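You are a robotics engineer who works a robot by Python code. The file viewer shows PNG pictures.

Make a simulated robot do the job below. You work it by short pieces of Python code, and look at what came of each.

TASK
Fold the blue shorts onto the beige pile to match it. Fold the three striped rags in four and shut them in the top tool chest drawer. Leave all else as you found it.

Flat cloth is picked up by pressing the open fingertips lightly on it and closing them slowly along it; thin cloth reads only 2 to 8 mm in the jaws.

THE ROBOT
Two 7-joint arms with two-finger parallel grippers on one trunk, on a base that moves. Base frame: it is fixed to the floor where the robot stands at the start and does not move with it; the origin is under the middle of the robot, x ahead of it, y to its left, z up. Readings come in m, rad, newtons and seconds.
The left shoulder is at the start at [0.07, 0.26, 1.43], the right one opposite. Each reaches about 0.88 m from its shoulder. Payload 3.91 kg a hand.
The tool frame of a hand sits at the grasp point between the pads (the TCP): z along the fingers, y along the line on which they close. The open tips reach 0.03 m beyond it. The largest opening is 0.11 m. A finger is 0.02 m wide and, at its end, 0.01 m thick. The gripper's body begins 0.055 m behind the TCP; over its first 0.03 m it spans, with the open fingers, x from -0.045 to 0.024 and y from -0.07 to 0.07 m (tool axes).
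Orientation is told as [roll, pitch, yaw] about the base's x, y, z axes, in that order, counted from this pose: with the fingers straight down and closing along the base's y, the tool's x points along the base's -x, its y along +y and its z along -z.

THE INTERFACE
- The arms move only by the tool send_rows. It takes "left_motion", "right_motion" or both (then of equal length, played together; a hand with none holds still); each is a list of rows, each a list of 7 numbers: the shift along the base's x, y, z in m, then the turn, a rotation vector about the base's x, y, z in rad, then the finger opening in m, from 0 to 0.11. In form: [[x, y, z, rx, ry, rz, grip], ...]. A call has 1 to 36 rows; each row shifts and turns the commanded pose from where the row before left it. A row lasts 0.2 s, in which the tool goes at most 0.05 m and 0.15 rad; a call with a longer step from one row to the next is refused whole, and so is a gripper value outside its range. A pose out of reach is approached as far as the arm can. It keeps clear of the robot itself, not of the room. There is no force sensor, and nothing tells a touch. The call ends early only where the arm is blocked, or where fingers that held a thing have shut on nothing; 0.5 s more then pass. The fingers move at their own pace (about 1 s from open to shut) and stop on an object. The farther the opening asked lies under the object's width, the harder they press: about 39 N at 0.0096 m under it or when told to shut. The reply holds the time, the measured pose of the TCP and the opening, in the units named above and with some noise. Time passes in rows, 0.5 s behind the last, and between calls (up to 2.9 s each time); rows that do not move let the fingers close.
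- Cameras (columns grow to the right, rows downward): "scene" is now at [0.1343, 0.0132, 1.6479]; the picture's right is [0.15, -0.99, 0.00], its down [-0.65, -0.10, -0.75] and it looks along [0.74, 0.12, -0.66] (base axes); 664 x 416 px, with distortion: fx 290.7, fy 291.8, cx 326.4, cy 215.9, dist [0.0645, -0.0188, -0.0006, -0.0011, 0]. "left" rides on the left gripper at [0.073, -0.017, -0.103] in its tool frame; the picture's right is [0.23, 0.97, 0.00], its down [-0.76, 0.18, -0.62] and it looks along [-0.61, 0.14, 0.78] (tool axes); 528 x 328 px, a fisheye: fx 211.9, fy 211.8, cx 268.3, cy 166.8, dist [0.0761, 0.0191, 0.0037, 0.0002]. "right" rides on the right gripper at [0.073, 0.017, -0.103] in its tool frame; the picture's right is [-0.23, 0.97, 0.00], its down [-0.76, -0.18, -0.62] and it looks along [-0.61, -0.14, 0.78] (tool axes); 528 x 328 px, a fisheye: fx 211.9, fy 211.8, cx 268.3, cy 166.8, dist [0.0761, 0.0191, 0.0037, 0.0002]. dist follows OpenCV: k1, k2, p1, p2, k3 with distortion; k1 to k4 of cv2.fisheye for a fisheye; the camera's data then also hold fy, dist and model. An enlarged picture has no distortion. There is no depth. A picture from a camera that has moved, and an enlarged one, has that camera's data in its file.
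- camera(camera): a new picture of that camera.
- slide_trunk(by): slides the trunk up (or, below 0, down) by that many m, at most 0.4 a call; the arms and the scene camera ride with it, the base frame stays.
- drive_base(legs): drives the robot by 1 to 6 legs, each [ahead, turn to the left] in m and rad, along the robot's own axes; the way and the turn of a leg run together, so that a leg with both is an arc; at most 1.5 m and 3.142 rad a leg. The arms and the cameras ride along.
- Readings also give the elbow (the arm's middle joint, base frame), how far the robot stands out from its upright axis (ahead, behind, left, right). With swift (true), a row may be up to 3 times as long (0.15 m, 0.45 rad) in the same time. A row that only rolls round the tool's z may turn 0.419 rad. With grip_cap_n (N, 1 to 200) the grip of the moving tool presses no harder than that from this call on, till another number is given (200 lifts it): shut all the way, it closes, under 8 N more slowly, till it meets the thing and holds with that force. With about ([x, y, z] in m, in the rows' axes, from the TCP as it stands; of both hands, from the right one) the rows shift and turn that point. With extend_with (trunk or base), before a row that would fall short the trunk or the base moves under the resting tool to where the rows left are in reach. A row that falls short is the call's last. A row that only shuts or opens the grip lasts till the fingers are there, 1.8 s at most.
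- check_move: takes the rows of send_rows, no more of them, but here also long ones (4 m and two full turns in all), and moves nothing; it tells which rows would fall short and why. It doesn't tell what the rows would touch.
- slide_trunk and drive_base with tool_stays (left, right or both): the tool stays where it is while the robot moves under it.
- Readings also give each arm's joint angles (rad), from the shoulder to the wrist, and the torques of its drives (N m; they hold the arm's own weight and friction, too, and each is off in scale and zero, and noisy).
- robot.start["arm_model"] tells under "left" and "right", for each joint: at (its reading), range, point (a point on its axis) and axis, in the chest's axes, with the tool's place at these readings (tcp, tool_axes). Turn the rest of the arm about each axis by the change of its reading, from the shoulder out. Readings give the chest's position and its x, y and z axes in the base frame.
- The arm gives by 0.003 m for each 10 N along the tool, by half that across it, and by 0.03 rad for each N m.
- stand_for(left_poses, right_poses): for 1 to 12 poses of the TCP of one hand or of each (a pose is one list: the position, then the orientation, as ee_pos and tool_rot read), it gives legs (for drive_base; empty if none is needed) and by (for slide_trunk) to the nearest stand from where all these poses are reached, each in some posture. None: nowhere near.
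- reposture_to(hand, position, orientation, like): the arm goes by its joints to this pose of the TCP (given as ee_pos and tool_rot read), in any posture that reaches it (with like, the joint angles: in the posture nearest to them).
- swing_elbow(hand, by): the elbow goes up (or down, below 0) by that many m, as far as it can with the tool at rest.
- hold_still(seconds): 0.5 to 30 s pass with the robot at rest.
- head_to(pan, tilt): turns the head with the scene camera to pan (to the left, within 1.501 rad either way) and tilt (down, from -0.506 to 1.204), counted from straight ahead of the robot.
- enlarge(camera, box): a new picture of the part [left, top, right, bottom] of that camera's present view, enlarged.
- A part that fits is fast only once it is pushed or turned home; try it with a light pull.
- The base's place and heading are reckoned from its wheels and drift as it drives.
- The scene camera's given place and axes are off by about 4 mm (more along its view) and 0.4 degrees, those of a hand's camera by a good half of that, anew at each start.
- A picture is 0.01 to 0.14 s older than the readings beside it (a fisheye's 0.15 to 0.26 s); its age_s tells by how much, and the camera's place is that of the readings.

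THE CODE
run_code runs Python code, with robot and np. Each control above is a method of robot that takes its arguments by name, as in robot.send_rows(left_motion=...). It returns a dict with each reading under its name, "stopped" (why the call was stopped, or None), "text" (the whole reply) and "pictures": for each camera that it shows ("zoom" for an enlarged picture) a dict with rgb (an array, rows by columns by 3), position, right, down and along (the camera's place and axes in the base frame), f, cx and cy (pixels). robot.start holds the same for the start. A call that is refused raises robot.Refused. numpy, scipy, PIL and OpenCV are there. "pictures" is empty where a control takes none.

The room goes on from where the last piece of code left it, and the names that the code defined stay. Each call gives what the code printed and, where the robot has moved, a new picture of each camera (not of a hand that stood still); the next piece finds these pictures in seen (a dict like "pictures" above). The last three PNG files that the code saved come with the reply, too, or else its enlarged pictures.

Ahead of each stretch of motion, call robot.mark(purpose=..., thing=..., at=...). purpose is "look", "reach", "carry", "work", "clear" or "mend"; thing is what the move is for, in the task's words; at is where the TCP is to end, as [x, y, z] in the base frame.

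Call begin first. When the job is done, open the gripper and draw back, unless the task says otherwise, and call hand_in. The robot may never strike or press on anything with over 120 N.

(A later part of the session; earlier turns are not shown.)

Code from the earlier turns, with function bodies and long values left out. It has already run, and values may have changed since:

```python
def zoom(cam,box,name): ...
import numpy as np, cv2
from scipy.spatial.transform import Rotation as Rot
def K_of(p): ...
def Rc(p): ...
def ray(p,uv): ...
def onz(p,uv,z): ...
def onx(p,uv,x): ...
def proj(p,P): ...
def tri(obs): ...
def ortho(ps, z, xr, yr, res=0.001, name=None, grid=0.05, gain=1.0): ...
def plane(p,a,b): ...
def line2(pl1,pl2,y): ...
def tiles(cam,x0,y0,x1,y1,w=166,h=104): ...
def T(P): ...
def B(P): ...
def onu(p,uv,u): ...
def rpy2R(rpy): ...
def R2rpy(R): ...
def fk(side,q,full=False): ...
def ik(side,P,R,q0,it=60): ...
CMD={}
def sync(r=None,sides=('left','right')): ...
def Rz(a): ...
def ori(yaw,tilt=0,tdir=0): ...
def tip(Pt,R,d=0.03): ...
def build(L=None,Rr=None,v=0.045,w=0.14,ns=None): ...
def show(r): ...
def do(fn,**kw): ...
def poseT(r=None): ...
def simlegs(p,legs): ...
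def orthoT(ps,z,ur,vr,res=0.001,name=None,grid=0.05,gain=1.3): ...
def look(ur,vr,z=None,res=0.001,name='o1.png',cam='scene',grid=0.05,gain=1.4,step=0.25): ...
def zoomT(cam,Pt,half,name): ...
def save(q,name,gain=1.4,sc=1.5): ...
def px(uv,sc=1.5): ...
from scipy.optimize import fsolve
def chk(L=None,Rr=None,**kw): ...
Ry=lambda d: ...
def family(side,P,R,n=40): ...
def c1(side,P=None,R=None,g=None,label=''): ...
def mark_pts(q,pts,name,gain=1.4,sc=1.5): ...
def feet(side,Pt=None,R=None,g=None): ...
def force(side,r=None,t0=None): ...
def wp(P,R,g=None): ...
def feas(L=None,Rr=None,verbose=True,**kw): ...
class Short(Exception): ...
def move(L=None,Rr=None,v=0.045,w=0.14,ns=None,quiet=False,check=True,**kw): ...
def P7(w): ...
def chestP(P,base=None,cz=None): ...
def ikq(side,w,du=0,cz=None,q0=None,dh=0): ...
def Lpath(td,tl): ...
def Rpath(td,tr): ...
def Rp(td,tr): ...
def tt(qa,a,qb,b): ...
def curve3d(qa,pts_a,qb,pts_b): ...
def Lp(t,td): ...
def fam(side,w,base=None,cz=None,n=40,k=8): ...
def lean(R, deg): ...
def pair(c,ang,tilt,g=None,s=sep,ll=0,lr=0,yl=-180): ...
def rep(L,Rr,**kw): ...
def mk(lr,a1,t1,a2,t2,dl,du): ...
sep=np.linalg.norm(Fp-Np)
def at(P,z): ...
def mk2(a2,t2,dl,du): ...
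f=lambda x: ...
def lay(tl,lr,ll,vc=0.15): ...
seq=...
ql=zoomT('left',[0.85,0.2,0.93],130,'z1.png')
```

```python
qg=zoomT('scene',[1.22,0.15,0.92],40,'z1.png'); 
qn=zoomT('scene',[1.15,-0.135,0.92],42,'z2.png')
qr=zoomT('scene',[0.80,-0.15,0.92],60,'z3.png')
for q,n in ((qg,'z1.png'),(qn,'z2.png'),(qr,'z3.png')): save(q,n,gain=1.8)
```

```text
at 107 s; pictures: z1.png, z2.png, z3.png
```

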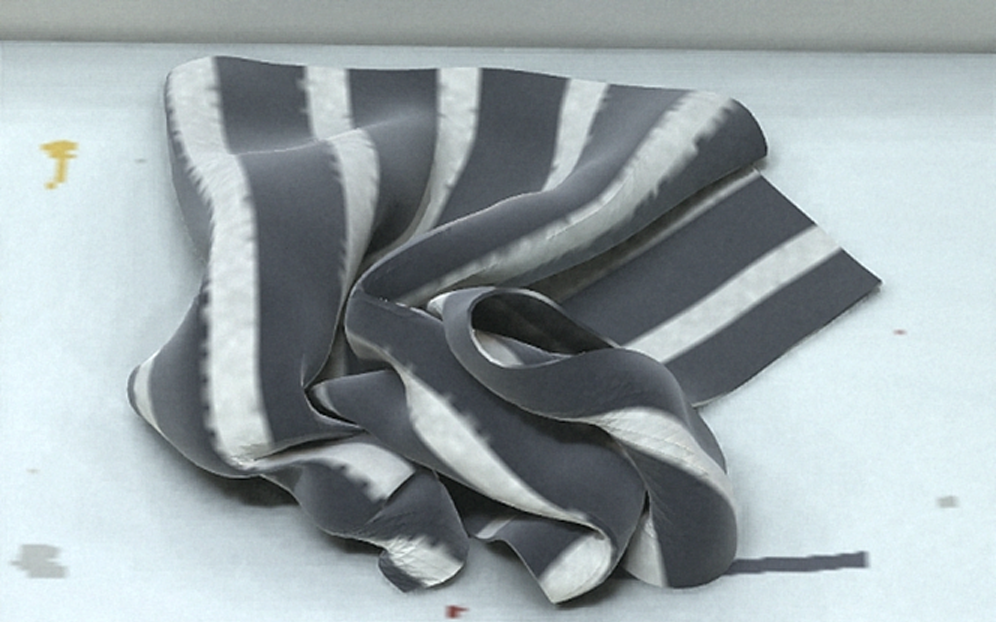

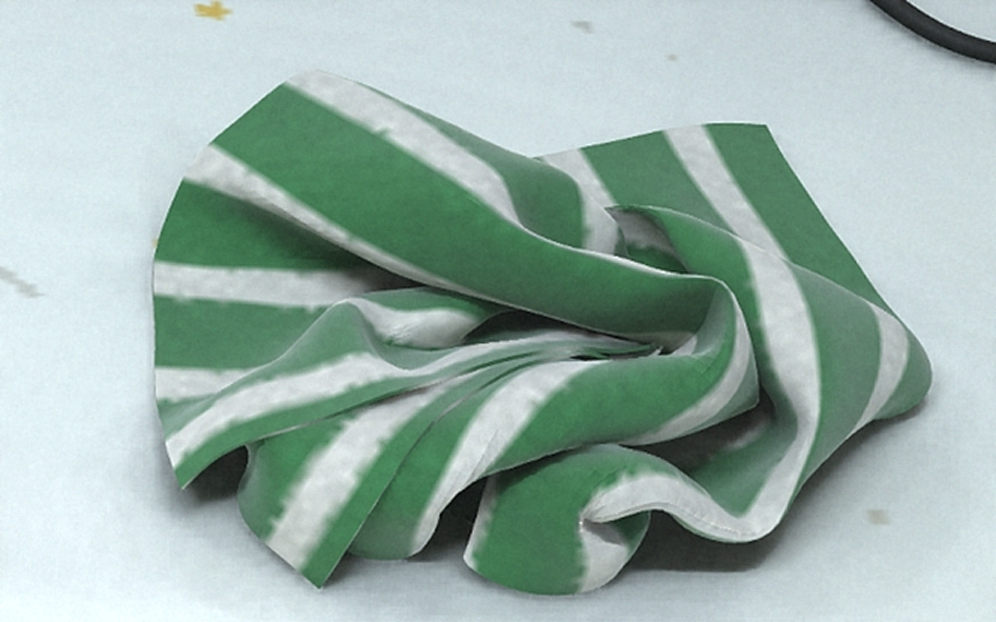

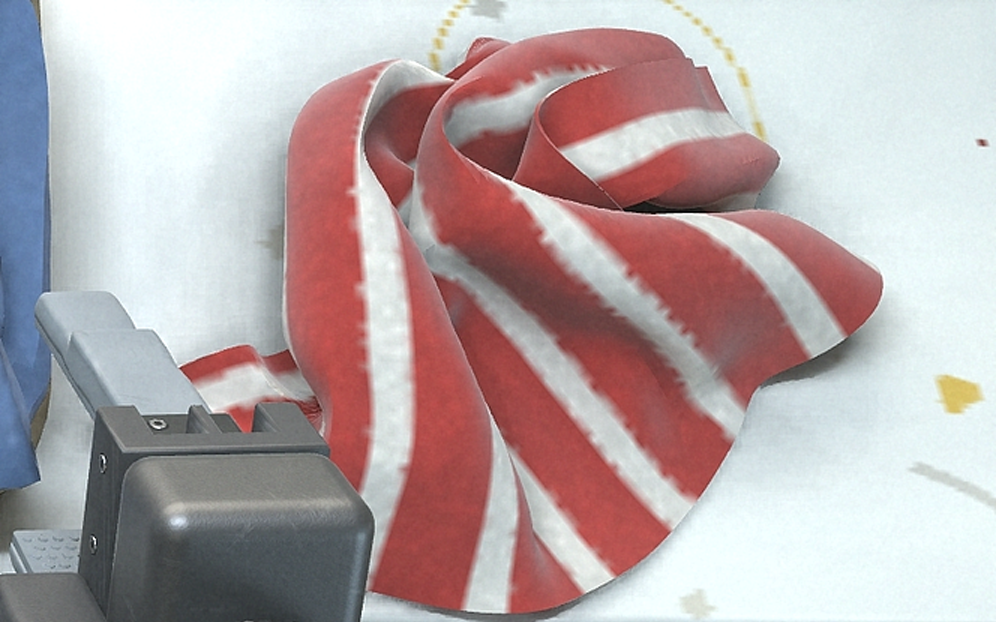

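```python
qa=robot.enlarge(camera='left',box=[0,60,90,260])['pictures']['zoom']; save(qa,'z1.png')
qb=robot.enlarge(camera='right',box=[440,40,528,260])['pictures']['zoom']; save(qb,'z2.png')
qc=zoomT('scene',[0.74,0.02,0.75],75,'z3.png')
```

```text
at 107 s; pictures: z1.png, z2.png, z3.png
```

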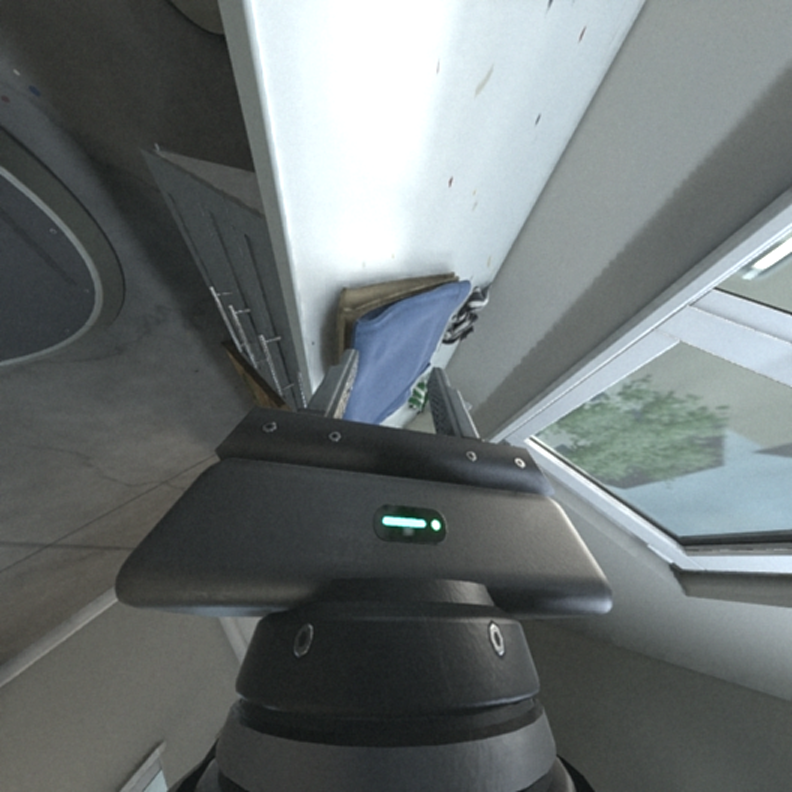

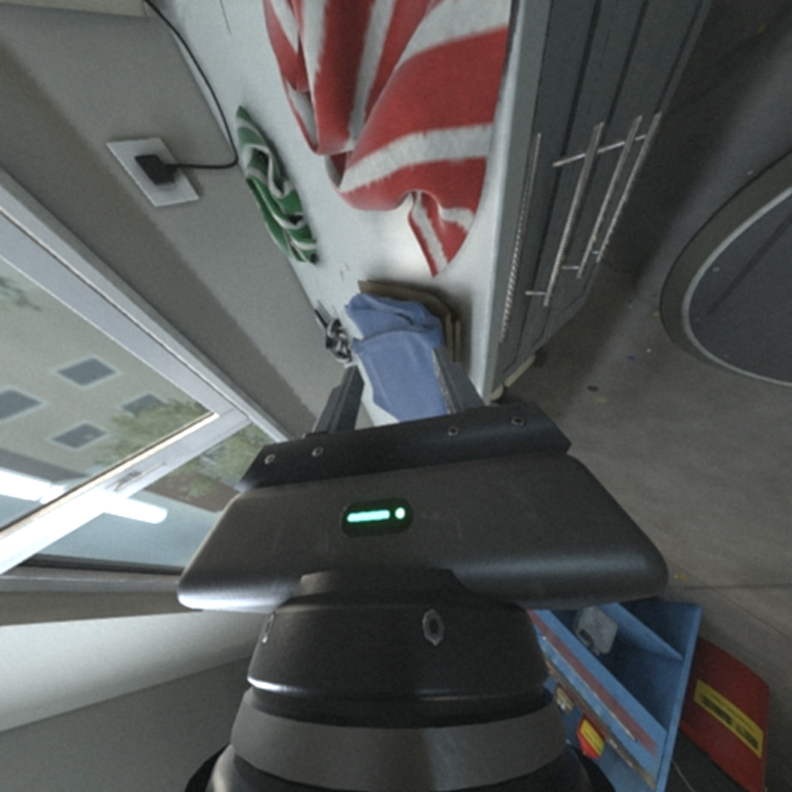

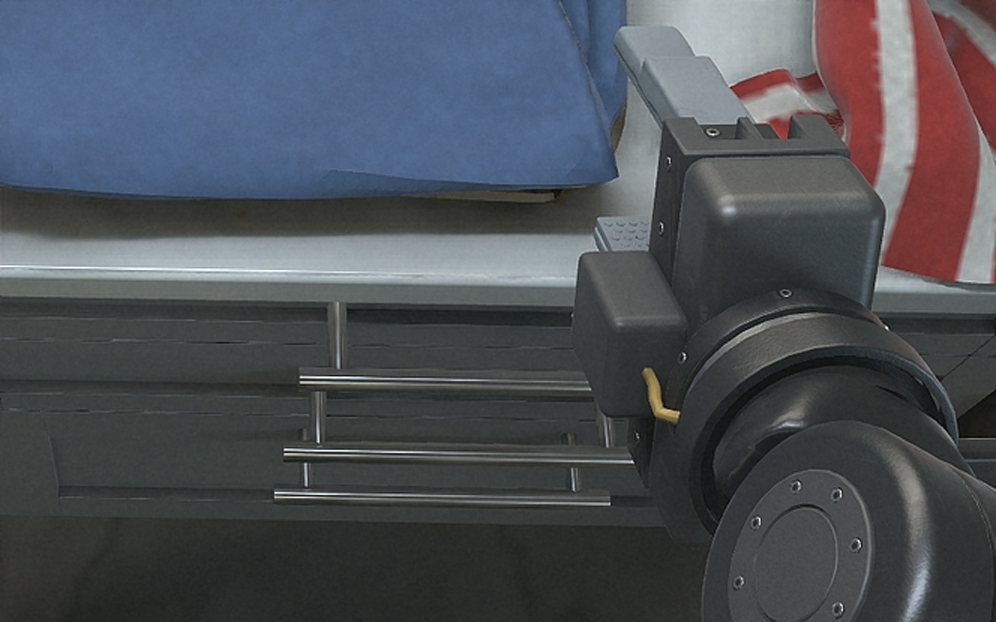

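```python
robot.mark(purpose='look',thing='tool chest',at=list(CMD['right'][0]))
r=robot.head_to(pan=1.35,tilt=0.5); save(r['pictures']['scene'],'z1.png',gain=1.3)
r=robot.head_to(pan=-1.3,tilt=0.5); save(r['pictures']['scene'],'z2.png',gain=1.3)
r=do('head_to',pan=0.0,tilt=0.95)
```

```text
Traceback (most recent call last):
  File "code58", line 3, in <module>
    r=robot.head_to(pan=1.35,tilt=0.5); save(r['pictures']['scene'],'z1.png',gain=1.3)
                                             ~~~~~~~~~~~~~^^^^^^^^^
KeyError: 'scene'
at 109 s; pictures: scene
```

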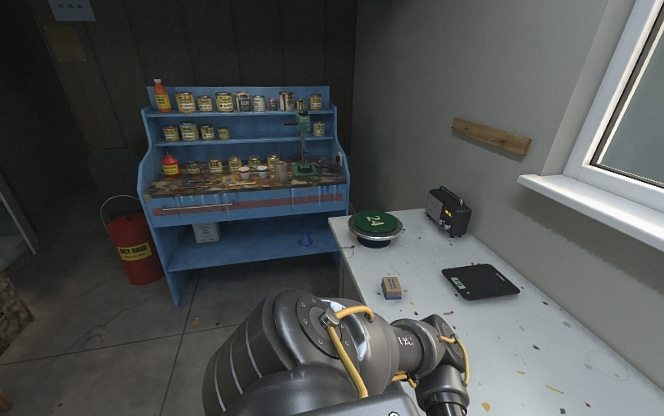

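```python
r=robot.head_to(pan=-1.2,tilt=0.55); save(robot.camera(camera='scene')['pictures']['scene'],'z2.png',gain=1.3)
r=do('head_to',pan=0.0,tilt=0.95)
```

```text
t=113.3 stopped=None base=[0.3154, 0.2278, 0.201] chestz=1.425
 left tipT=[0.7241 0.2819 1.0094] err=[-0.0013  0.0018 -0.0007] gap=0.0595 q=[ 0.86  0.46 -1.82  2.34 -0.97 -1.82  1.13] elbowT=[0.67 0.58 1.19]
 right tipT=[0.7246 0.0206 1.0104] err=[-0.0005  0.0005  0.0004] gap=0.0605 q=[-0.48 -0.03 -0.56  2.38  0.78 -0.85 -2.12] elbowT=[ 0.27 -0.07  1.08]
at 113 s; pictures: scene, z2.png
```

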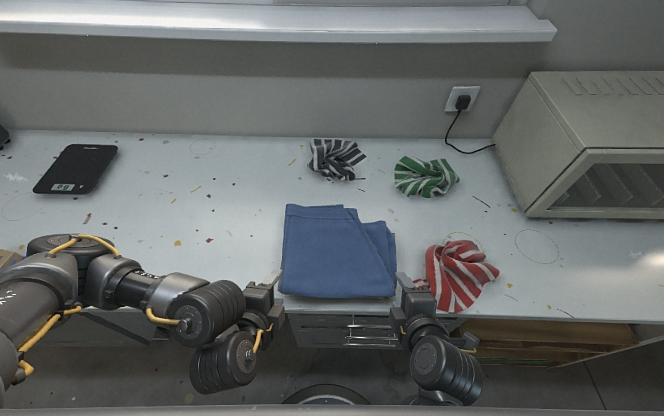

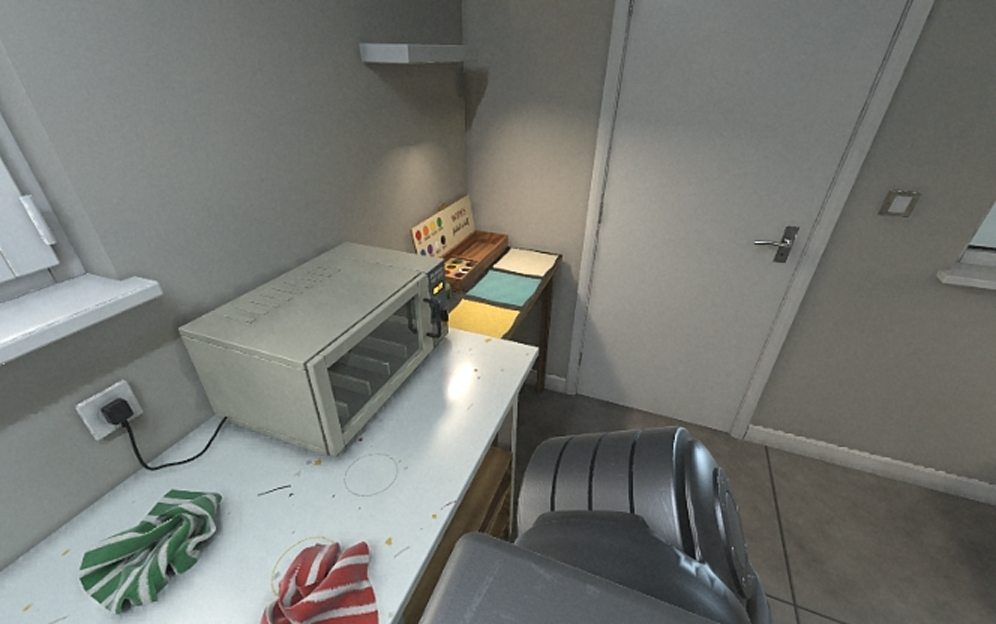

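```python
p0=poseT(); print(p0)
f=lambda x: simlegs(p0,[[0.0,x[0]],[x[1],0],[0.10,x[2]]])-[0.37,-0.215,0]
x=fsolve(f,[-1.7,0.35,1.7]); print(x)
legsX=[[0.0,float(x[0])],[float(x[1]),0.0],[0.10,float(x[2])-0.02]]
robot.mark(purpose='reach',thing='red striped rag',at=list(B([0.76,-0.04,0.93])))
do('drive_base',legs=legsX); print(poseT())
ps,raw=look((0.66,1.40),(-0.65,0.35),z=0.900,res=0.001,name='o1.png')
```

```text
[0.3511 0.1677 0.021 ]
[-1.7164  0.3188  1.6954]
t=124.0 stopped=None base=[0.4113, -0.1584, 0.186] chestz=1.425
 left tipT=[ 0.754  -0.1189  1.01  ] err=[0. 0. 0.] gap=0.0595 q=[ 0.85  0.46 -1.82  2.34 -0.97 -1.82  1.13] elbowT=[0.71 0.18 1.19]
 right tipT=[ 0.7503 -0.38    1.0101] err=[0. 0. 0.] gap=0.0605 q=[-0.48 -0.03 -0.55  2.38  0.78 -0.85 -2.12] elbowT=[ 0.3  -0.46  1.08]
[ 0.3763 -0.2295  0.006 ]
at 124 s; pictures: scene, right, left, o1.png
```

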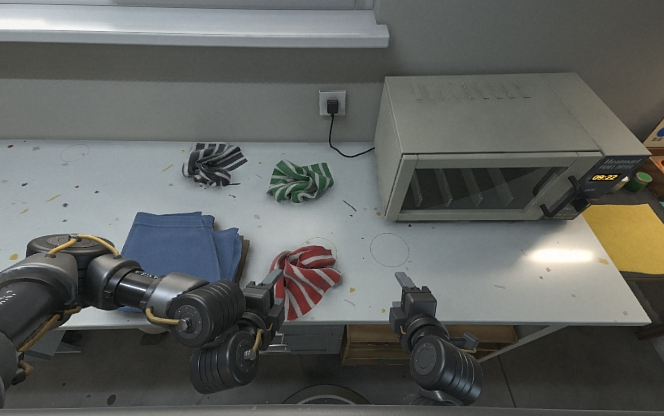

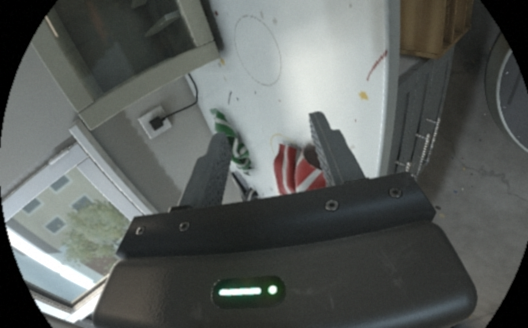

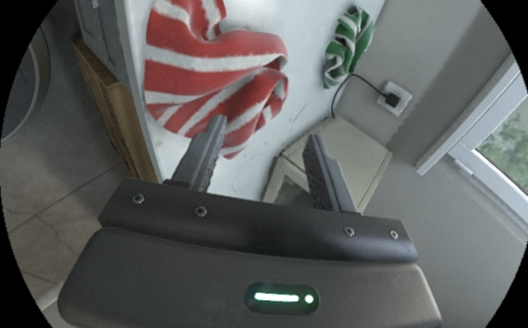

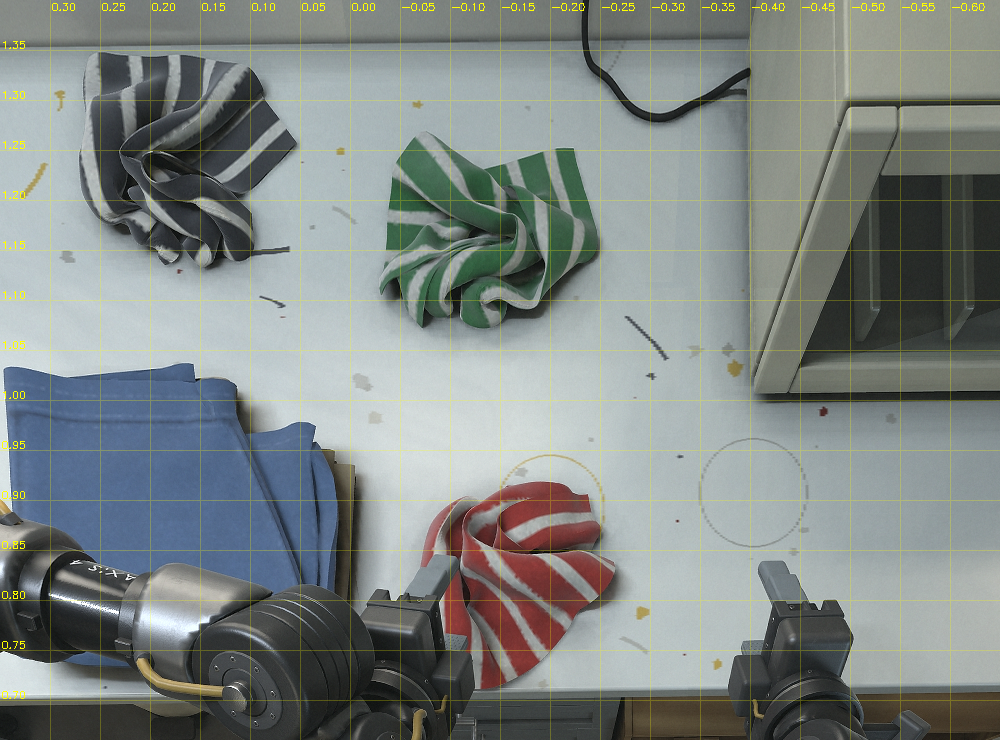

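```python
TH=0.189
qa=zoomT('scene',[0.82,-0.22,0.92],42,None); save(qa,'z1.png',gain=1.7)
qb=zoomT('right',[0.83,-0.24,0.92],42,None); save(qb,'z2.png',gain=1.6)
qc=robot.enlarge(camera='left',box=[130,0,310,170])['pictures']['zoom']; save(qc,'z3.png')
```

```text
at 124 s; pictures: z1.png, z2.png, z3.png
```

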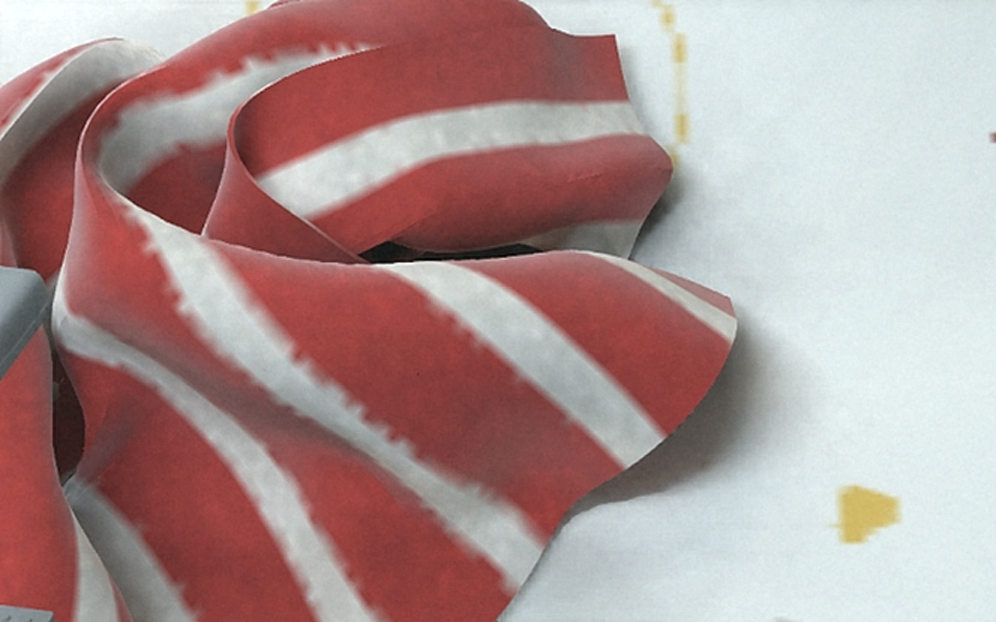

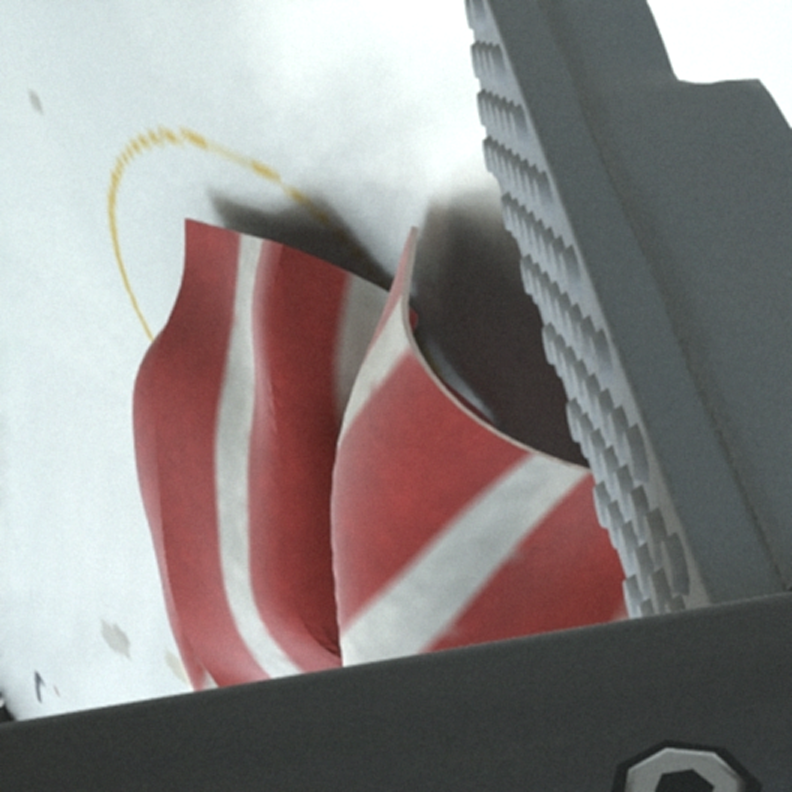

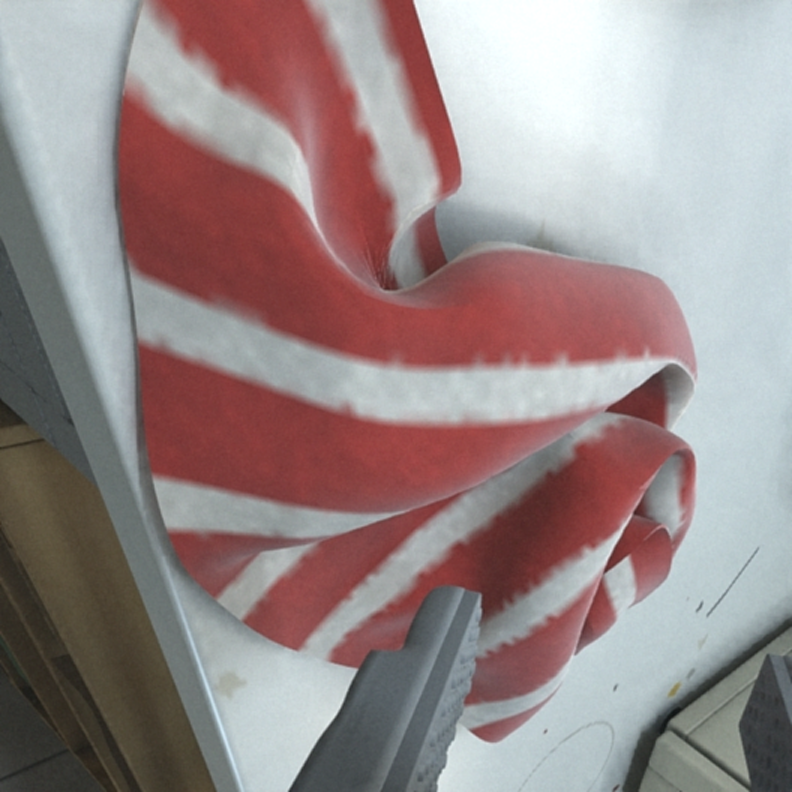

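```python
tt(qa,(730,297),qb,(415,228)); tt(qa,(615,35),qb,(187,218)); tt(qa,(734,340),qb,(412,348)); tt(qa,(664,437),qb,(535,452)); tt(qa,(627,469),qb,(588,468)); tt(qa,(736,318),qb,(402,297))
print('left cam'); tt(qa,(734,340),qc,(468,728)); tt(qa,(730,297),qc,(497,742))
qd=robot.enlarge(camera='left',box=[100,0,260,40])['pictures']['zoom']; save(qd,'z1.png')
```

```text
[ 0.8313 -0.2703  0.9083] miss 0.0017
[ 0.8972 -0.245   0.9094] miss 0.0025
[ 0.8113 -0.2697  0.9297] miss 0.0016
[ 0.7918 -0.2546  0.9249] miss 0.0005
[ 0.7881 -0.2469  0.9173] miss 0.0003
[ 0.8199 -0.2708  0.9226] miss 0.0012
left cam
[ 0.8138 -0.273   0.9107] miss 0.0131
[ 0.8173 -0.2718  0.9258] miss 0.0129
at 124 s; pictures: z1.png
```

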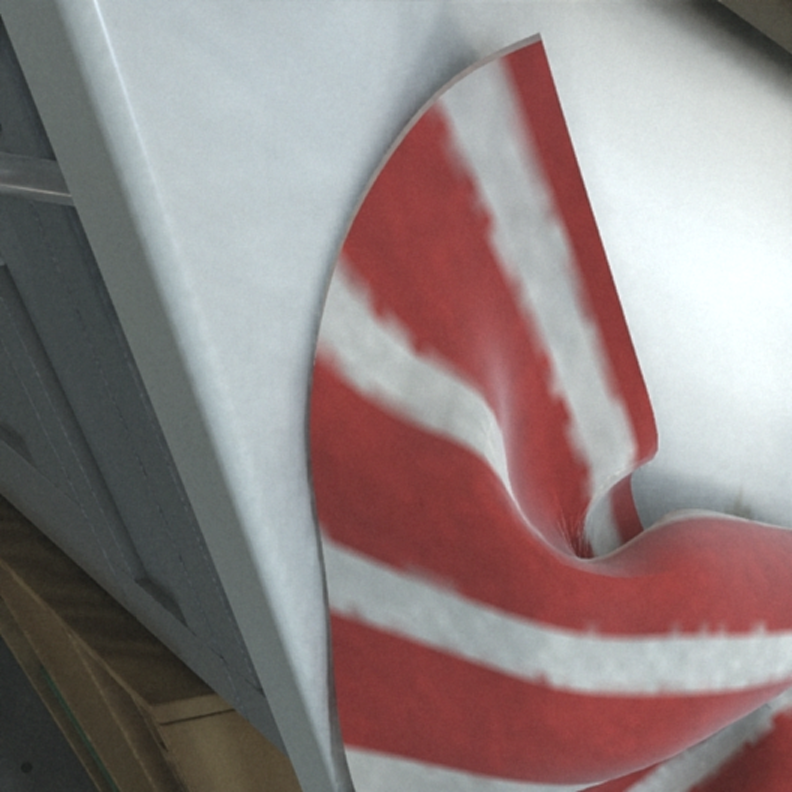

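```python
print(T(onz(qd,px((541,38)),0.907)),T(onz(qd,px((440,100)),0.905)),T(onz(qd,px((345,240)),0.904)),T(onz(qd,px((600,240)),0.907)))
do('drive_base',legs=[[-0.12,0.0]]); print(poseT())
def d2(a): return np.array([np.cos(np.radians(a)),np.sin(np.radians(a)),0])
def hold2(u,z,vl,vr,tilt,g=None,ll=0,lr=0,ul=None):
    return wp(np.array([u if ul is None else ul,vl,z]),lean(ori(-90,tilt,0),-ll),g),wp(np.array([u,vr,z]),lean(ori(90,tilt,0),-lr),g)
def Ls(seq): return [s[0] for s in seq]
def Rs(seq): return [s[1] for s in seq]
def rp(seq,**kw): return rep(Ls(seq),Rs(seq),**kw).replace('another posture of the arm reaches the last pose','AP').replace('; with extend_with the robot looks for a place from which the rows are in reach','').replace(' (1 is at the shoulder)','')
A=np.array([0.755,-0.045,0.9]); Bc=np.array([0.815,-0.258,0.905])
RA=ori(-148,0); RB=ori(160,0)
seq=[(wp(A+[0,0,0.04],RA,0.04),wp(Bc+[0,0,0.05],RB,0.04)),(wp(A,RA),wp(Bc,RB)),(wp(A+[0,0,0.1],ori(-130,20,0)),wp(Bc+[0,-0.04,0.1],ori(130,20,0))),hold2(0.78,1.28,-0.06,-0.39,60),hold2(0.68,1.26,-0.06,-0.39,60)]
print(rp(seq,v=0.05,w=0.149))
ps,raw=look((0.66,1.05),(-0.45,0.1),z=0.905,res=0.0006,name='o1.png')
```

```text
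[ 0.7695 -0.0222  0.907 ] [ 0.7521 -0.0315  0.905 ] [ 0.7337 -0.0485  0.904 ] [ 0.7803 -0.0428  0.907 ]
t=126.0 stopped=None base=[0.2932, -0.1767, 0.186] chestz=1.425
 left tipT=[ 0.6325 -0.1228  1.0096] err=[0. 0. 0.] gap=0.0595 q=[ 0.85  0.46 -1.82  2.34 -0.97 -1.82  1.13] elbowT=[0.59 0.17 1.19]
 right tipT=[ 0.6266 -0.3838  1.0098] err=[0. 0. 0.] gap=0.0605 q=[-0.48 -0.03 -0.55  2.38  0.78 -0.85 -2.12] elbowT=[ 0.17 -0.46  1.08]
[ 0.2548 -0.2286 -0.003 ]
left hand would fall short: row 23, 24, 25, 26 (row 23: joint 3, 4 at its end; short by 0.029 m and 0.105 rad; the last pose is in reach with the trunk moved by -0.3 m)
right hand would fall short: row 3, 4, 5, 6, 7, 8, 9, 10, 17, 18, 19, 20, 21, 22, 23 (row 3: the arm would meet the robot's body; short by 0.025 m and 0.14 rad; the last pose is in reach with the trunk moved by -0.3 m)
at 126 s; pictures: scene, right, left, o1.png
```

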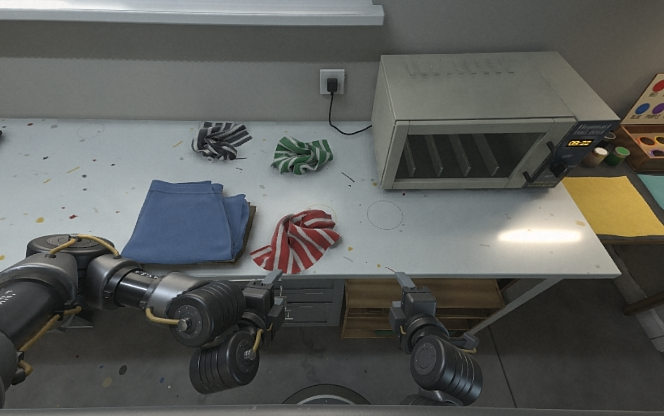

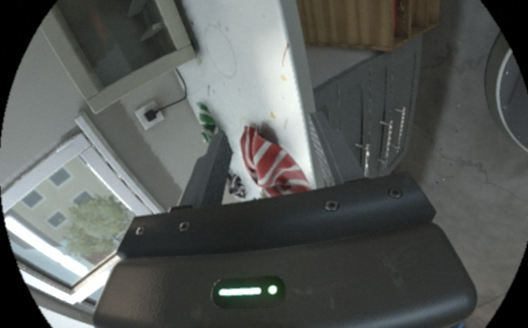

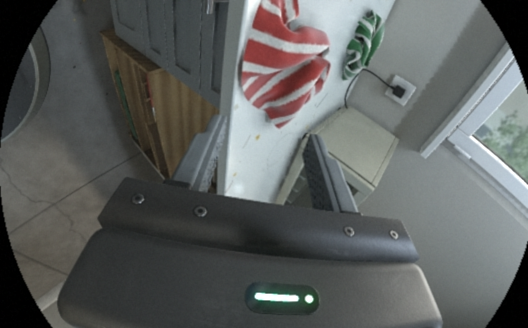

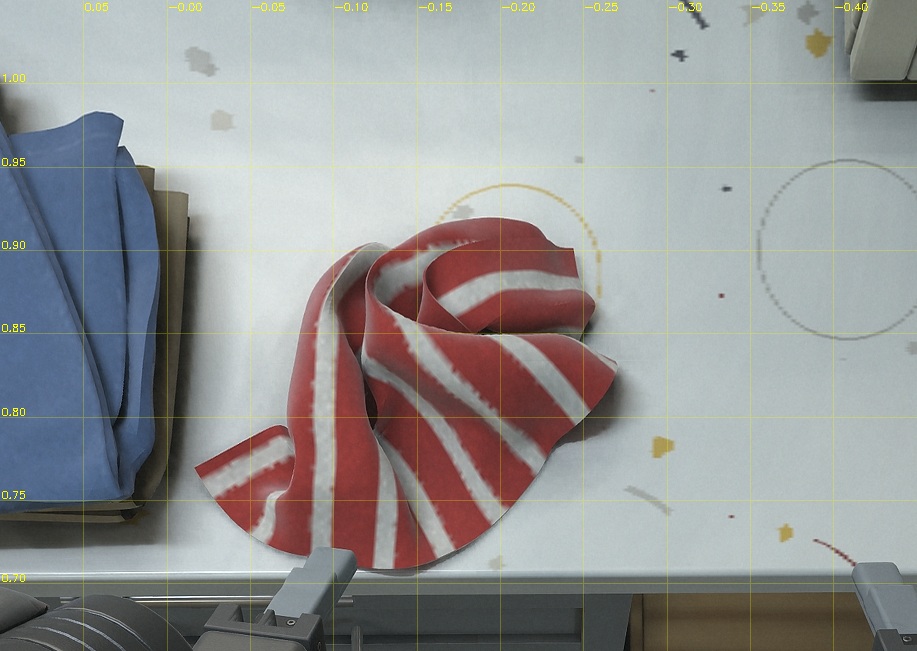

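```python
np.set_printoptions(precision=2,suppress=True,linewidth=170)
def track(side,ws,q0,base=None,cz=None,n=4):
    out=[]; q=np.array(q0,float); prev=None
    for w in ws:
        steps=[w] if prev is None else [(prev[0]+(w[0]-prev[0])*k/n, Rot.from_rotvec(Rot.from_matrix(w[1]@prev[1].T).as_rotvec()*k/n).as_matrix()@prev[1]) for k in range(1,n+1)]
        worst=0
        for s in steps:
            p,M=chestP(s[0],base,cz); q,e,er=ik(side,p,M@s[1],q,30); worst=max(worst,e+0.1*er)
        out.append(np.r_[q,fk(side,q,True)[2][3],worst*100]); prev=w
    return np.array(out)
print(fam('right',wp(Bc+[0,0,0.04],RB),k=10))
for tl,ln in ((60,0),(60,25),(75,20),(45,25),(85,30)):
    seq=[(wp(A,RA),wp(Bc,RB)),(wp(A+[0,0,0.1],ori(-130,20,0)),wp(Bc+[0,-0.04,0.1],ori(130,20,0))),hold2(0.78,1.28,-0.06,-0.39,tl,None,ln,ln),hold2(0.70,1.26,-0.06,-0.39,tl,None,ln,ln),hold2(0.95,1.09,-0.06,-0.39,50,None,ln,ln),hold2(0.75,0.93,-0.06,-0.39,50,None,ln/2,ln/2)]
    print(tl,ln); print(track('right',Rs(seq),[1.2,0.1,-1.8,0.9,-1.2,0,0.5]))
```

```text
[[ 0.54 -0.23 -0.42  1.21  0.13 -1.8  -2.45  0.28 -0.16 -0.3 ]
 [ 0.69 -0.31 -0.65  0.9   1.31 -1.78  2.87  0.32 -0.13 -0.26]
 [ 0.71 -0.33 -0.63  0.86  1.37 -1.76  2.79  0.32 -0.12 -0.25]
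 [ 0.71 -0.33 -0.63  0.86  1.38 -1.76  2.79  0.32 -0.12 -0.25]
 [ 1.28 -0.06 -1.73  0.92 -1.28 -0.15 -0.25  0.43 -0.21 -0.11]
 [ 1.28 -0.06 -1.73  0.92 -1.28 -0.15 -0.25  0.43 -0.21 -0.11]
 [ 1.29 -0.06 -1.77  0.93 -1.26 -0.11 -0.22  0.43 -0.21 -0.11]
 [ 1.32 -0.07 -1.84  0.95 -1.22 -0.06 -0.19  0.43 -0.21 -0.1 ]
 [ 1.37 -0.08 -1.97  0.99 -1.14  0.03 -0.11  0.43 -0.2  -0.09]
 [ 1.4  -0.09 -2.05  1.01 -1.09  0.09 -0.06  0.44 -0.2  -0.08]]
60 0
[[ 1.26 -0.11 -1.93  0.82 -1.13 -0.02 -0.23  0.42 -0.19 -0.12  0.  ]
 [ 1.45  0.15 -1.9   1.59 -1.18 -0.47  0.72  0.44 -0.29 -0.05  0.  ]
 [ 2.31 -0.21 -2.49  2.49 -1.3  -0.86  2.76  0.36 -0.16  0.23  1.77]
 [ 2.3  -0.38 -2.55  2.49 -1.45 -0.86  2.98  0.34 -0.1   0.21 11.46]
 [ 1.46  0.44 -1.85  1.64 -0.78 -0.91  0.94  0.42 -0.39 -0.05  4.5 ]
 [ 1.26  0.33 -2.44  1.92 -0.09 -1.42  0.89  0.41 -0.36 -0.13  0.  ]]
60 25
[[ 1.26 -0.11 -1.93  0.82 -1.13 -0.02 -0.23  0.42 -0.19 -0.12  0.  ]
 [ 1.45  0.15 -1.9   1.59 -1.18 -0.47  0.72  0.44 -0.29 -0.05  0.  ]
 [ 1.66  0.89 -1.63  2.49 -0.86 -0.89  1.04  0.33 -0.53  0.02  0.58]
 [ 1.99  0.73 -2.15  2.49 -0.85 -1.24  1.45  0.35 -0.49  0.11 15.01]
 [ 1.1   0.69 -1.38  1.63 -0.43 -0.47  0.21  0.35 -0.48 -0.14  0.  ]
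 [ 0.52  0.69 -1.53  1.92  0.54 -0.92 -0.55  0.22 -0.48 -0.27  0.  ]]
75 20
[[ 1.26 -0.11 -1.93  0.82 -1.13 -0.02 -0.23  0.42 -0.19 -0.12  0.  ]
 [ 1.45  0.15 -1.9   1.59 -1.18 -0.47  0.72  0.44 -0.29 -0.05  0.  ]
 [ 0.94  0.79 -0.9   2.49 -1.02 -1.24  0.61  0.31 -0.51 -0.15  3.4 ]
 [ 0.86  0.89 -1.07  2.49 -0.82 -1.49  0.51  0.28 -0.54 -0.16 15.19]
 [ 0.63  0.4  -0.46  1.62 -0.82 -0.82 -0.27  0.3  -0.39 -0.27  1.87]
 [ 0.07  0.49 -0.86  1.93  0.36 -0.89 -0.99  0.11 -0.42 -0.34  0.  ]]
45 25
[[ 1.26 -0.11 -1.93  0.82 -1.13 -0.02 -0.23  0.42 -0.19 -0.12  0.  ]
 [ 1.45  0.15 -1.9   1.59 -1.18 -0.47  0.72  0.44 -0.29 -0.05  0.  ]
 [ 1.84  0.85 -1.66  2.41 -0.99 -0.52  1.28  0.34 -0.52  0.07  0.  ]
 [ 2.03  0.79 -1.94  2.49 -0.98 -0.73  1.6   0.33 -0.51  0.12 10.54]
 [ 1.18  0.7  -1.52  1.63 -0.36 -0.46  0.28  0.36 -0.48 -0.12  0.  ]
 [ 0.56  0.69 -1.59  1.92  0.56 -0.92 -0.52  0.23 -0.48 -0.26  0.  ]]
85 30
[[ 1.26 -0.11 -1.93  0.82 -1.13 -0.02 -0.23  0.42 -0.19 -0.12  0.  ]
 [ 1.45  0.15 -1.9   1.59 -1.18 -0.47  0.72  0.44 -0.29 -0.05  0.  ]
 [ 0.68  0.96 -1.15  2.46  0.35 -0.79 -0.7   0.23 -0.56 -0.18  0.  ]
 [ 0.19  0.89 -0.88  2.49  0.48 -0.78 -1.11  0.14 -0.54 -0.25  9.51]
 [ 0.97  0.68 -1.16  1.58 -0.5  -0.37  0.08  0.33 -0.48 -0.17  0.  ]
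 [ 0.4   0.7  -1.35  1.92  0.4  -0.84 -0.56  0.2  -0.48 -0.28  0.  ]]
at 126 s; pictures: none, as the robot has not moved
```

```python
np.set_printoptions(precision=4,suppress=True,linewidth=170)
A=np.array([0.764,-0.037,0.9]); Bc=np.array([0.815,-0.258,0.905])
RA=ori(-148,2,122); RB=ori(160,0)
robot.mark(purpose='reach',thing='red striped rag',at=list(tip(Bc,RB)))
w=wp(Bc+[0,0,0.08],RB)
r=do('reposture_to',hand='right',position=list(map(float,w[0])),orientation=list(map(float,R2rpy(RB))),like=[1.35,-0.03,-1.85,1.05,-1.24,-0.1,-0.2])
seq=[(wp(A+[-0.03,-0.02,0.08],ori(-130,20,0),0.045),wp(Bc+[0,0,0.06],RB,0.045)),(wp(A+[0,0,0.03],RA,0.04),wp(Bc+[0,0,0.04],RB,0.04))]
r=move(Ls(seq),Rs(seq))
ql=zoomT('left',A,80,None); mark_pts(ql,feet('left',A+[0,0,0.002]),'z1.png')
qr=zoomT('right',Bc,80,None); mark_pts(qr,feet('right',Bc+[0,0,0.002]),'z2.png')
```

```text
t=131.2 stopped=None base=[0.2933, -0.1767, 0.186] chestz=1.425
 left tipT=[ 0.6317 -0.1229  1.01  ] err=[0. 0. 0.] gap=0.0595 q=[ 0.85  0.46 -1.82  2.34 -0.97 -1.82  1.13] elbowT=[0.59 0.17 1.19]
 right tipT=[ 0.815  -0.2579  0.9849] err=[0. 0. 0.] gap=0.0605 q=[ 1.44 -0.05 -1.92  1.09 -1.21  0.04 -0.06] elbowT=[ 0.7  -0.44  1.36]
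11 rows; left hand would fall short: row 3 (row 3: the arm can't take that pose from this posture; short by 0.006 m and 0.035 rad; another posture of the arm reaches the last pose; with extend_with the robot looks for a place from which the rows are in reach)
Traceback (most recent call last):
  File "code65", line 9, in <module>
    r=move(Ls(seq),Rs(seq))
  File "code23", line 11, in move
    if check and not feas(L,Rr,v=v,w=w,ns=ns): raise Short()
                                               ^^^^^^^^^^^^^
Short
at 131 s; pictures: scene, right
```

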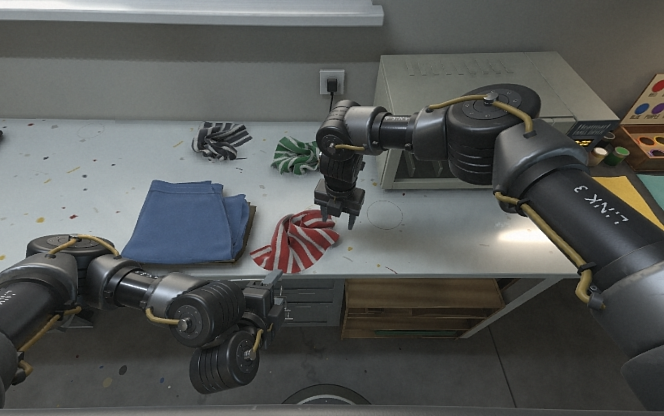

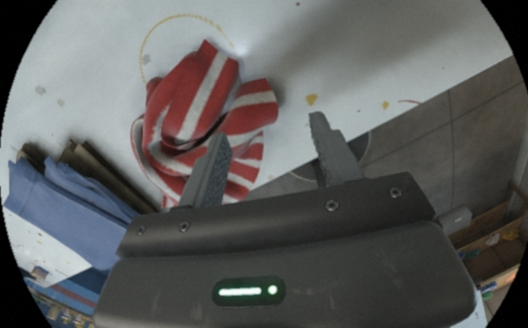

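```python
def likeout(side,w):
    p,M=chestP(w[0]); best=None
    for q7 in (-2,-1,0,1,2):
        q,e,er=ik(side,p,M@w[1],[1.35,0.2,-1.85,1.3,-1.15,-0.2,q7],60)
        if e<0.003 and er<0.02 and abs(q[5])<1.4 and (best is None or abs(q[6])<abs(best[6])): best=q
    return best
def repost(side,w,like=None):
    like=likeout(side,w) if like is None else like
    return do('reposture_to',hand=side,position=list(map(float,w[0])),orientation=list(map(float,R2rpy(w[1]))),like=list(map(float,like)))
w=wp(A+[0,0,0.085],RA); print(likeout('left',w))
repost('left',w)
seq=[(wp(A+[0,0,0.03],RA,0.04),wp(Bc+[0,0,0.04],RB,0.04))]
r=move(Ls(seq),Rs(seq),v=0.03)
ql=zoomT('left',A,80,None); mark_pts(ql,feet('left',A+[0,0,0.002]),'z1.png')
qr=zoomT('right',Bc,80,None); mark_pts(qr,feet('right',Bc+[0,0,0.002]),'z2.png')
```

```text
[ 1.4835  0.3904 -1.971   1.615  -1.1751 -0.0919  0.2134]
Traceback (most recent call last):
  File "code66", line 12, in <module>
    repost('left',w)
    ~~~~~~^^^^^^^^^^
  File "code66", line 10, in repost
    return do('reposture_to',hand=side,position=list(map(float,w[0])),orientation=list(map(float,R2rpy(w[1]))),like=list(map(float,like)))
Refused: it found no way there; nothing moved
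at 131 s; pictures: scene
```

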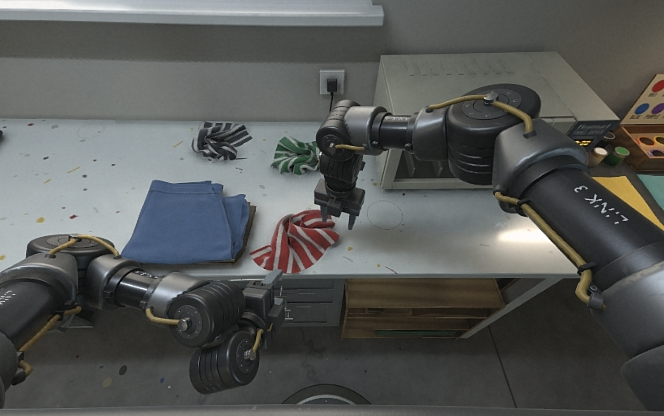

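```python
rs=np.random.RandomState(0); good=[]
tail=[wp(A+[0,0,0.03],RA,0.04),wp(A,RA),wp(A+[0.02,0,0.1],ori(-125,20,-10)),hold2(0.83,1.2,-0.06,-0.39,50,None,20,20)[0]]
for i in range(40):
    o=(rs.uniform(0.68,0.78),rs.uniform(-0.12,0.0),rs.uniform(0.97,1.03),rs.uniform(-135,-95),rs.uniform(15,45),rs.uniform(-70,10))
    L=[wp(np.array(o[:3]),ori(*o[3:]),0.045)]+tail
    if feas(L,None,verbose=0,v=0.045): good.append(o)
print(np.round(good,2))
```

```text
[[   0.74   -0.05    1.03 -107.73   25.79  -35.04]
 [   0.74   -0.09    1.   -131.24   32.28    4.34]
 [   0.76   -0.07    1.02 -111.75   41.45  -14.6 ]
 [   0.75   -0.07    1.02 -120.3    28.08    1.35]
 [   0.76   -0.04    0.98  -98.22   36.43    9.91]
 [   0.69   -0.02    0.98 -110.38   18.71   -2.16]
 [   0.7    -0.01    1.01 -115.38   21.82  -49.65]
 [   0.68   -0.11    1.01 -116.85   31.1     1.73]
 [   0.78   -0.09    1.01 -124.47   15.62   -9.33]
 [   0.71   -0.07    1.01 -101.76   33.87   -0.19]]
at 131 s; pictures: scene
```

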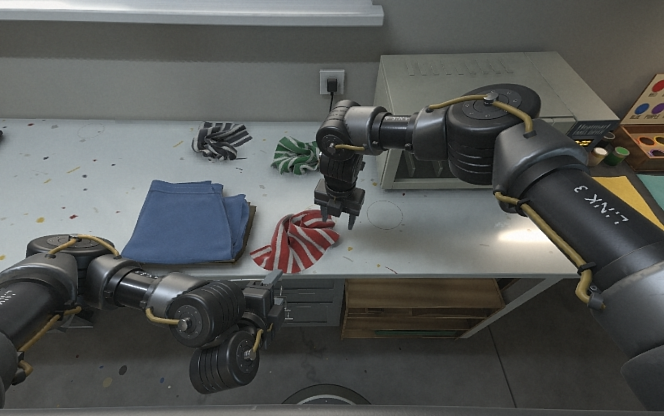

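```python
o=good[9]
seq=[(wp(np.array(o[:3]),ori(*o[3:]),0.045),wp(Bc+[0,0,0.07],RB,0.05)),(wp(A+[0,0,0.03],RA,0.04),wp(Bc+[0,0,0.04],RB,0.04))]
robot.mark(purpose='reach',thing='red striped rag',at=list(tip(A,RA)))
r=move(Ls(seq),Rs(seq))
ql=zoomT('left',A,80,None); mark_pts(ql,feet('left',A+[0,0,0.002]),'z1.png')
qr=zoomT('right',Bc,80,None); mark_pts(qr,feet('right',Bc+[0,0,0.002]),'z2.png')
```

```text
t=135.0 stopped=None base=[0.2933, -0.1767, 0.186] chestz=1.424
 left tipT=[ 0.7641 -0.0375  0.9298] err=[ 0.0001 -0.0004 -0.0002] gap=0.0415 q=[ 0.33  0.02 -0.29  1.6   0.24 -1.94 -2.53] elbowT=[0.48 0.03 1.08]
 right tipT=[ 0.8148 -0.2575  0.9444] err=[-0.0005  0.0005 -0.0006] gap=0.0394 q=[ 1.37 -0.08 -1.96  1.   -1.15  0.02 -0.1 ] elbowT=[ 0.69 -0.43  1.34]
at 135 s; pictures: scene, right, left, z1.png, z2.png
```

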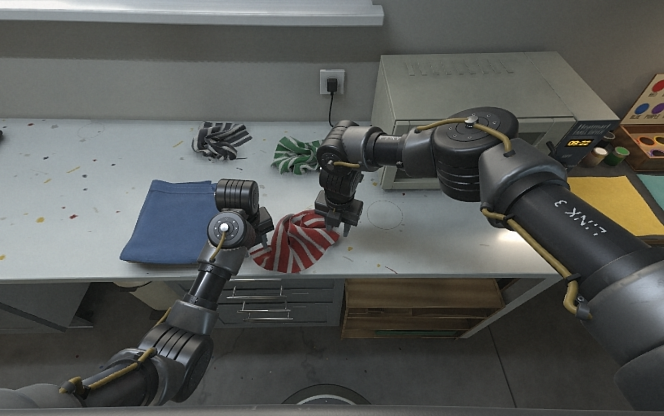

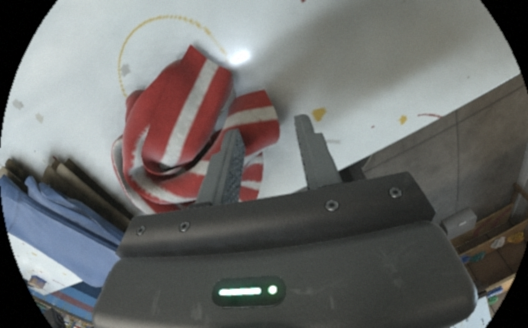

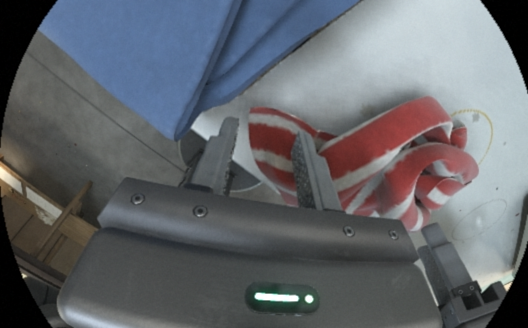

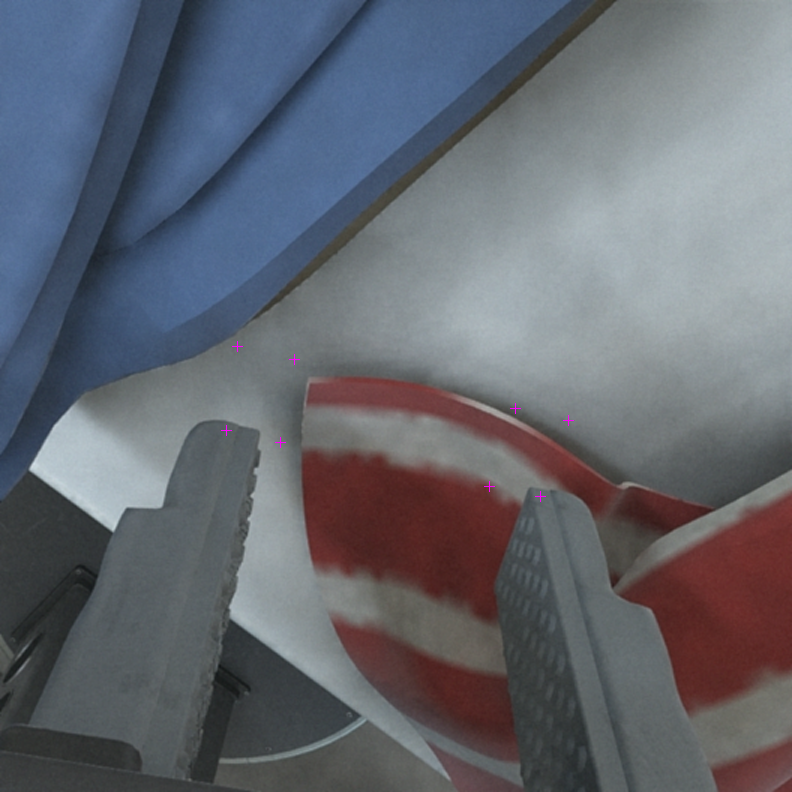

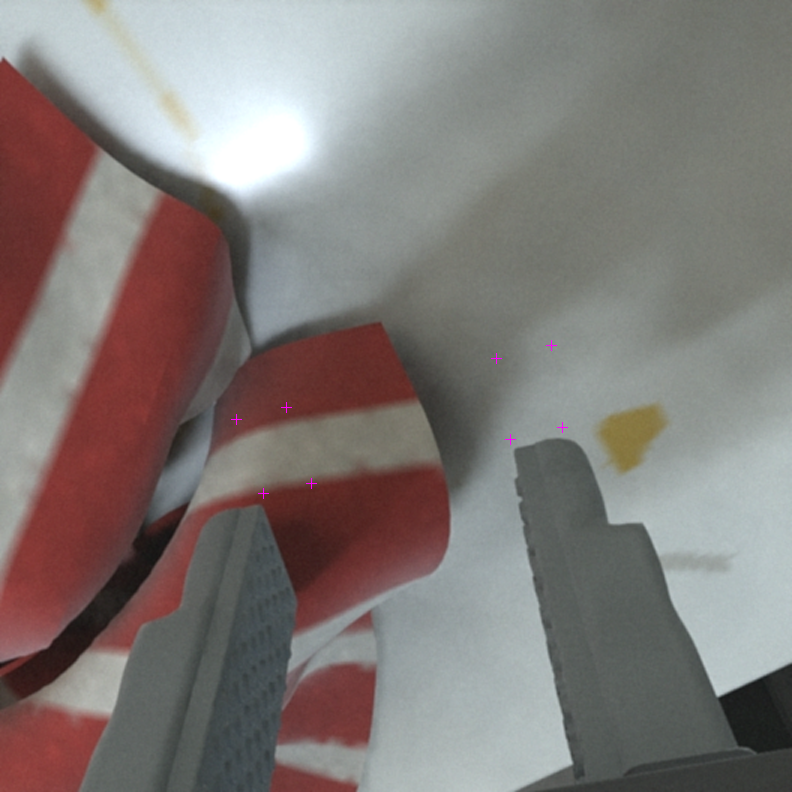

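```python
A2=A+0.007*d2(-148); B2=Bc+0.003*d2(70)
r=move([wp(at(A2,0.912),RA),wp(at(A2,0.899),RA)],[wp(at(B2,0.914),RB),wp(at(B2,0.900),RB)],v=[0.02,0.008])
robot.mark(purpose='work',thing='red striped rag',at=list(CMD['left'][0]))
r=move([wp(at(A2+0.012*d2(-58),0.899),RA,0.0),None],[wp(at(B2+0.010*d2(70),0.900),RB,0.0),None],ns=[6,1])
ql=zoomT('left',A2,70,'z1.png'); qr=zoomT('right',B2,70,'z2.png')
```

```text
t=136.3 stopped=None base=[0.2932, -0.1767, 0.186] chestz=1.425
 left tipT=[ 0.7584 -0.0419  0.9021] err=[ 0.0004 -0.0011  0.0031] gap=0.0415 q=[ 0.3   0.   -0.29  1.54  0.23 -1.86 -2.53] elbowT=[0.47 0.02 1.07]
 right tipT=[ 0.8157 -0.2548  0.9024] err=[-0.0006  0.0002  0.0024] gap=0.0391 q=[ 1.28 -0.14 -2.02  0.83 -1.08  0.04 -0.18] elbowT=[ 0.68 -0.41  1.31]
t=137.9 stopped=None base=[0.2932, -0.1767, 0.186] chestz=1.424
 left tipT=[ 0.7643 -0.0521  0.9017] err=[ 0.0002 -0.0012  0.0027] gap=0.0019 q=[ 0.32 -0.01 -0.3   1.51  0.23 -1.85 -2.51] elbowT=[0.47 0.02 1.08]
 right tipT=[ 0.8192 -0.2465  0.9022] err=[-0.0003 -0.0008  0.0022] gap=0.0000 q=[ 1.28 -0.17 -2.03  0.77 -1.08  0.07 -0.2 ] elbowT=[ 0.67 -0.4   1.3 ]
at 138 s; pictures: scene, right, left, z1.png, z2.png
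```

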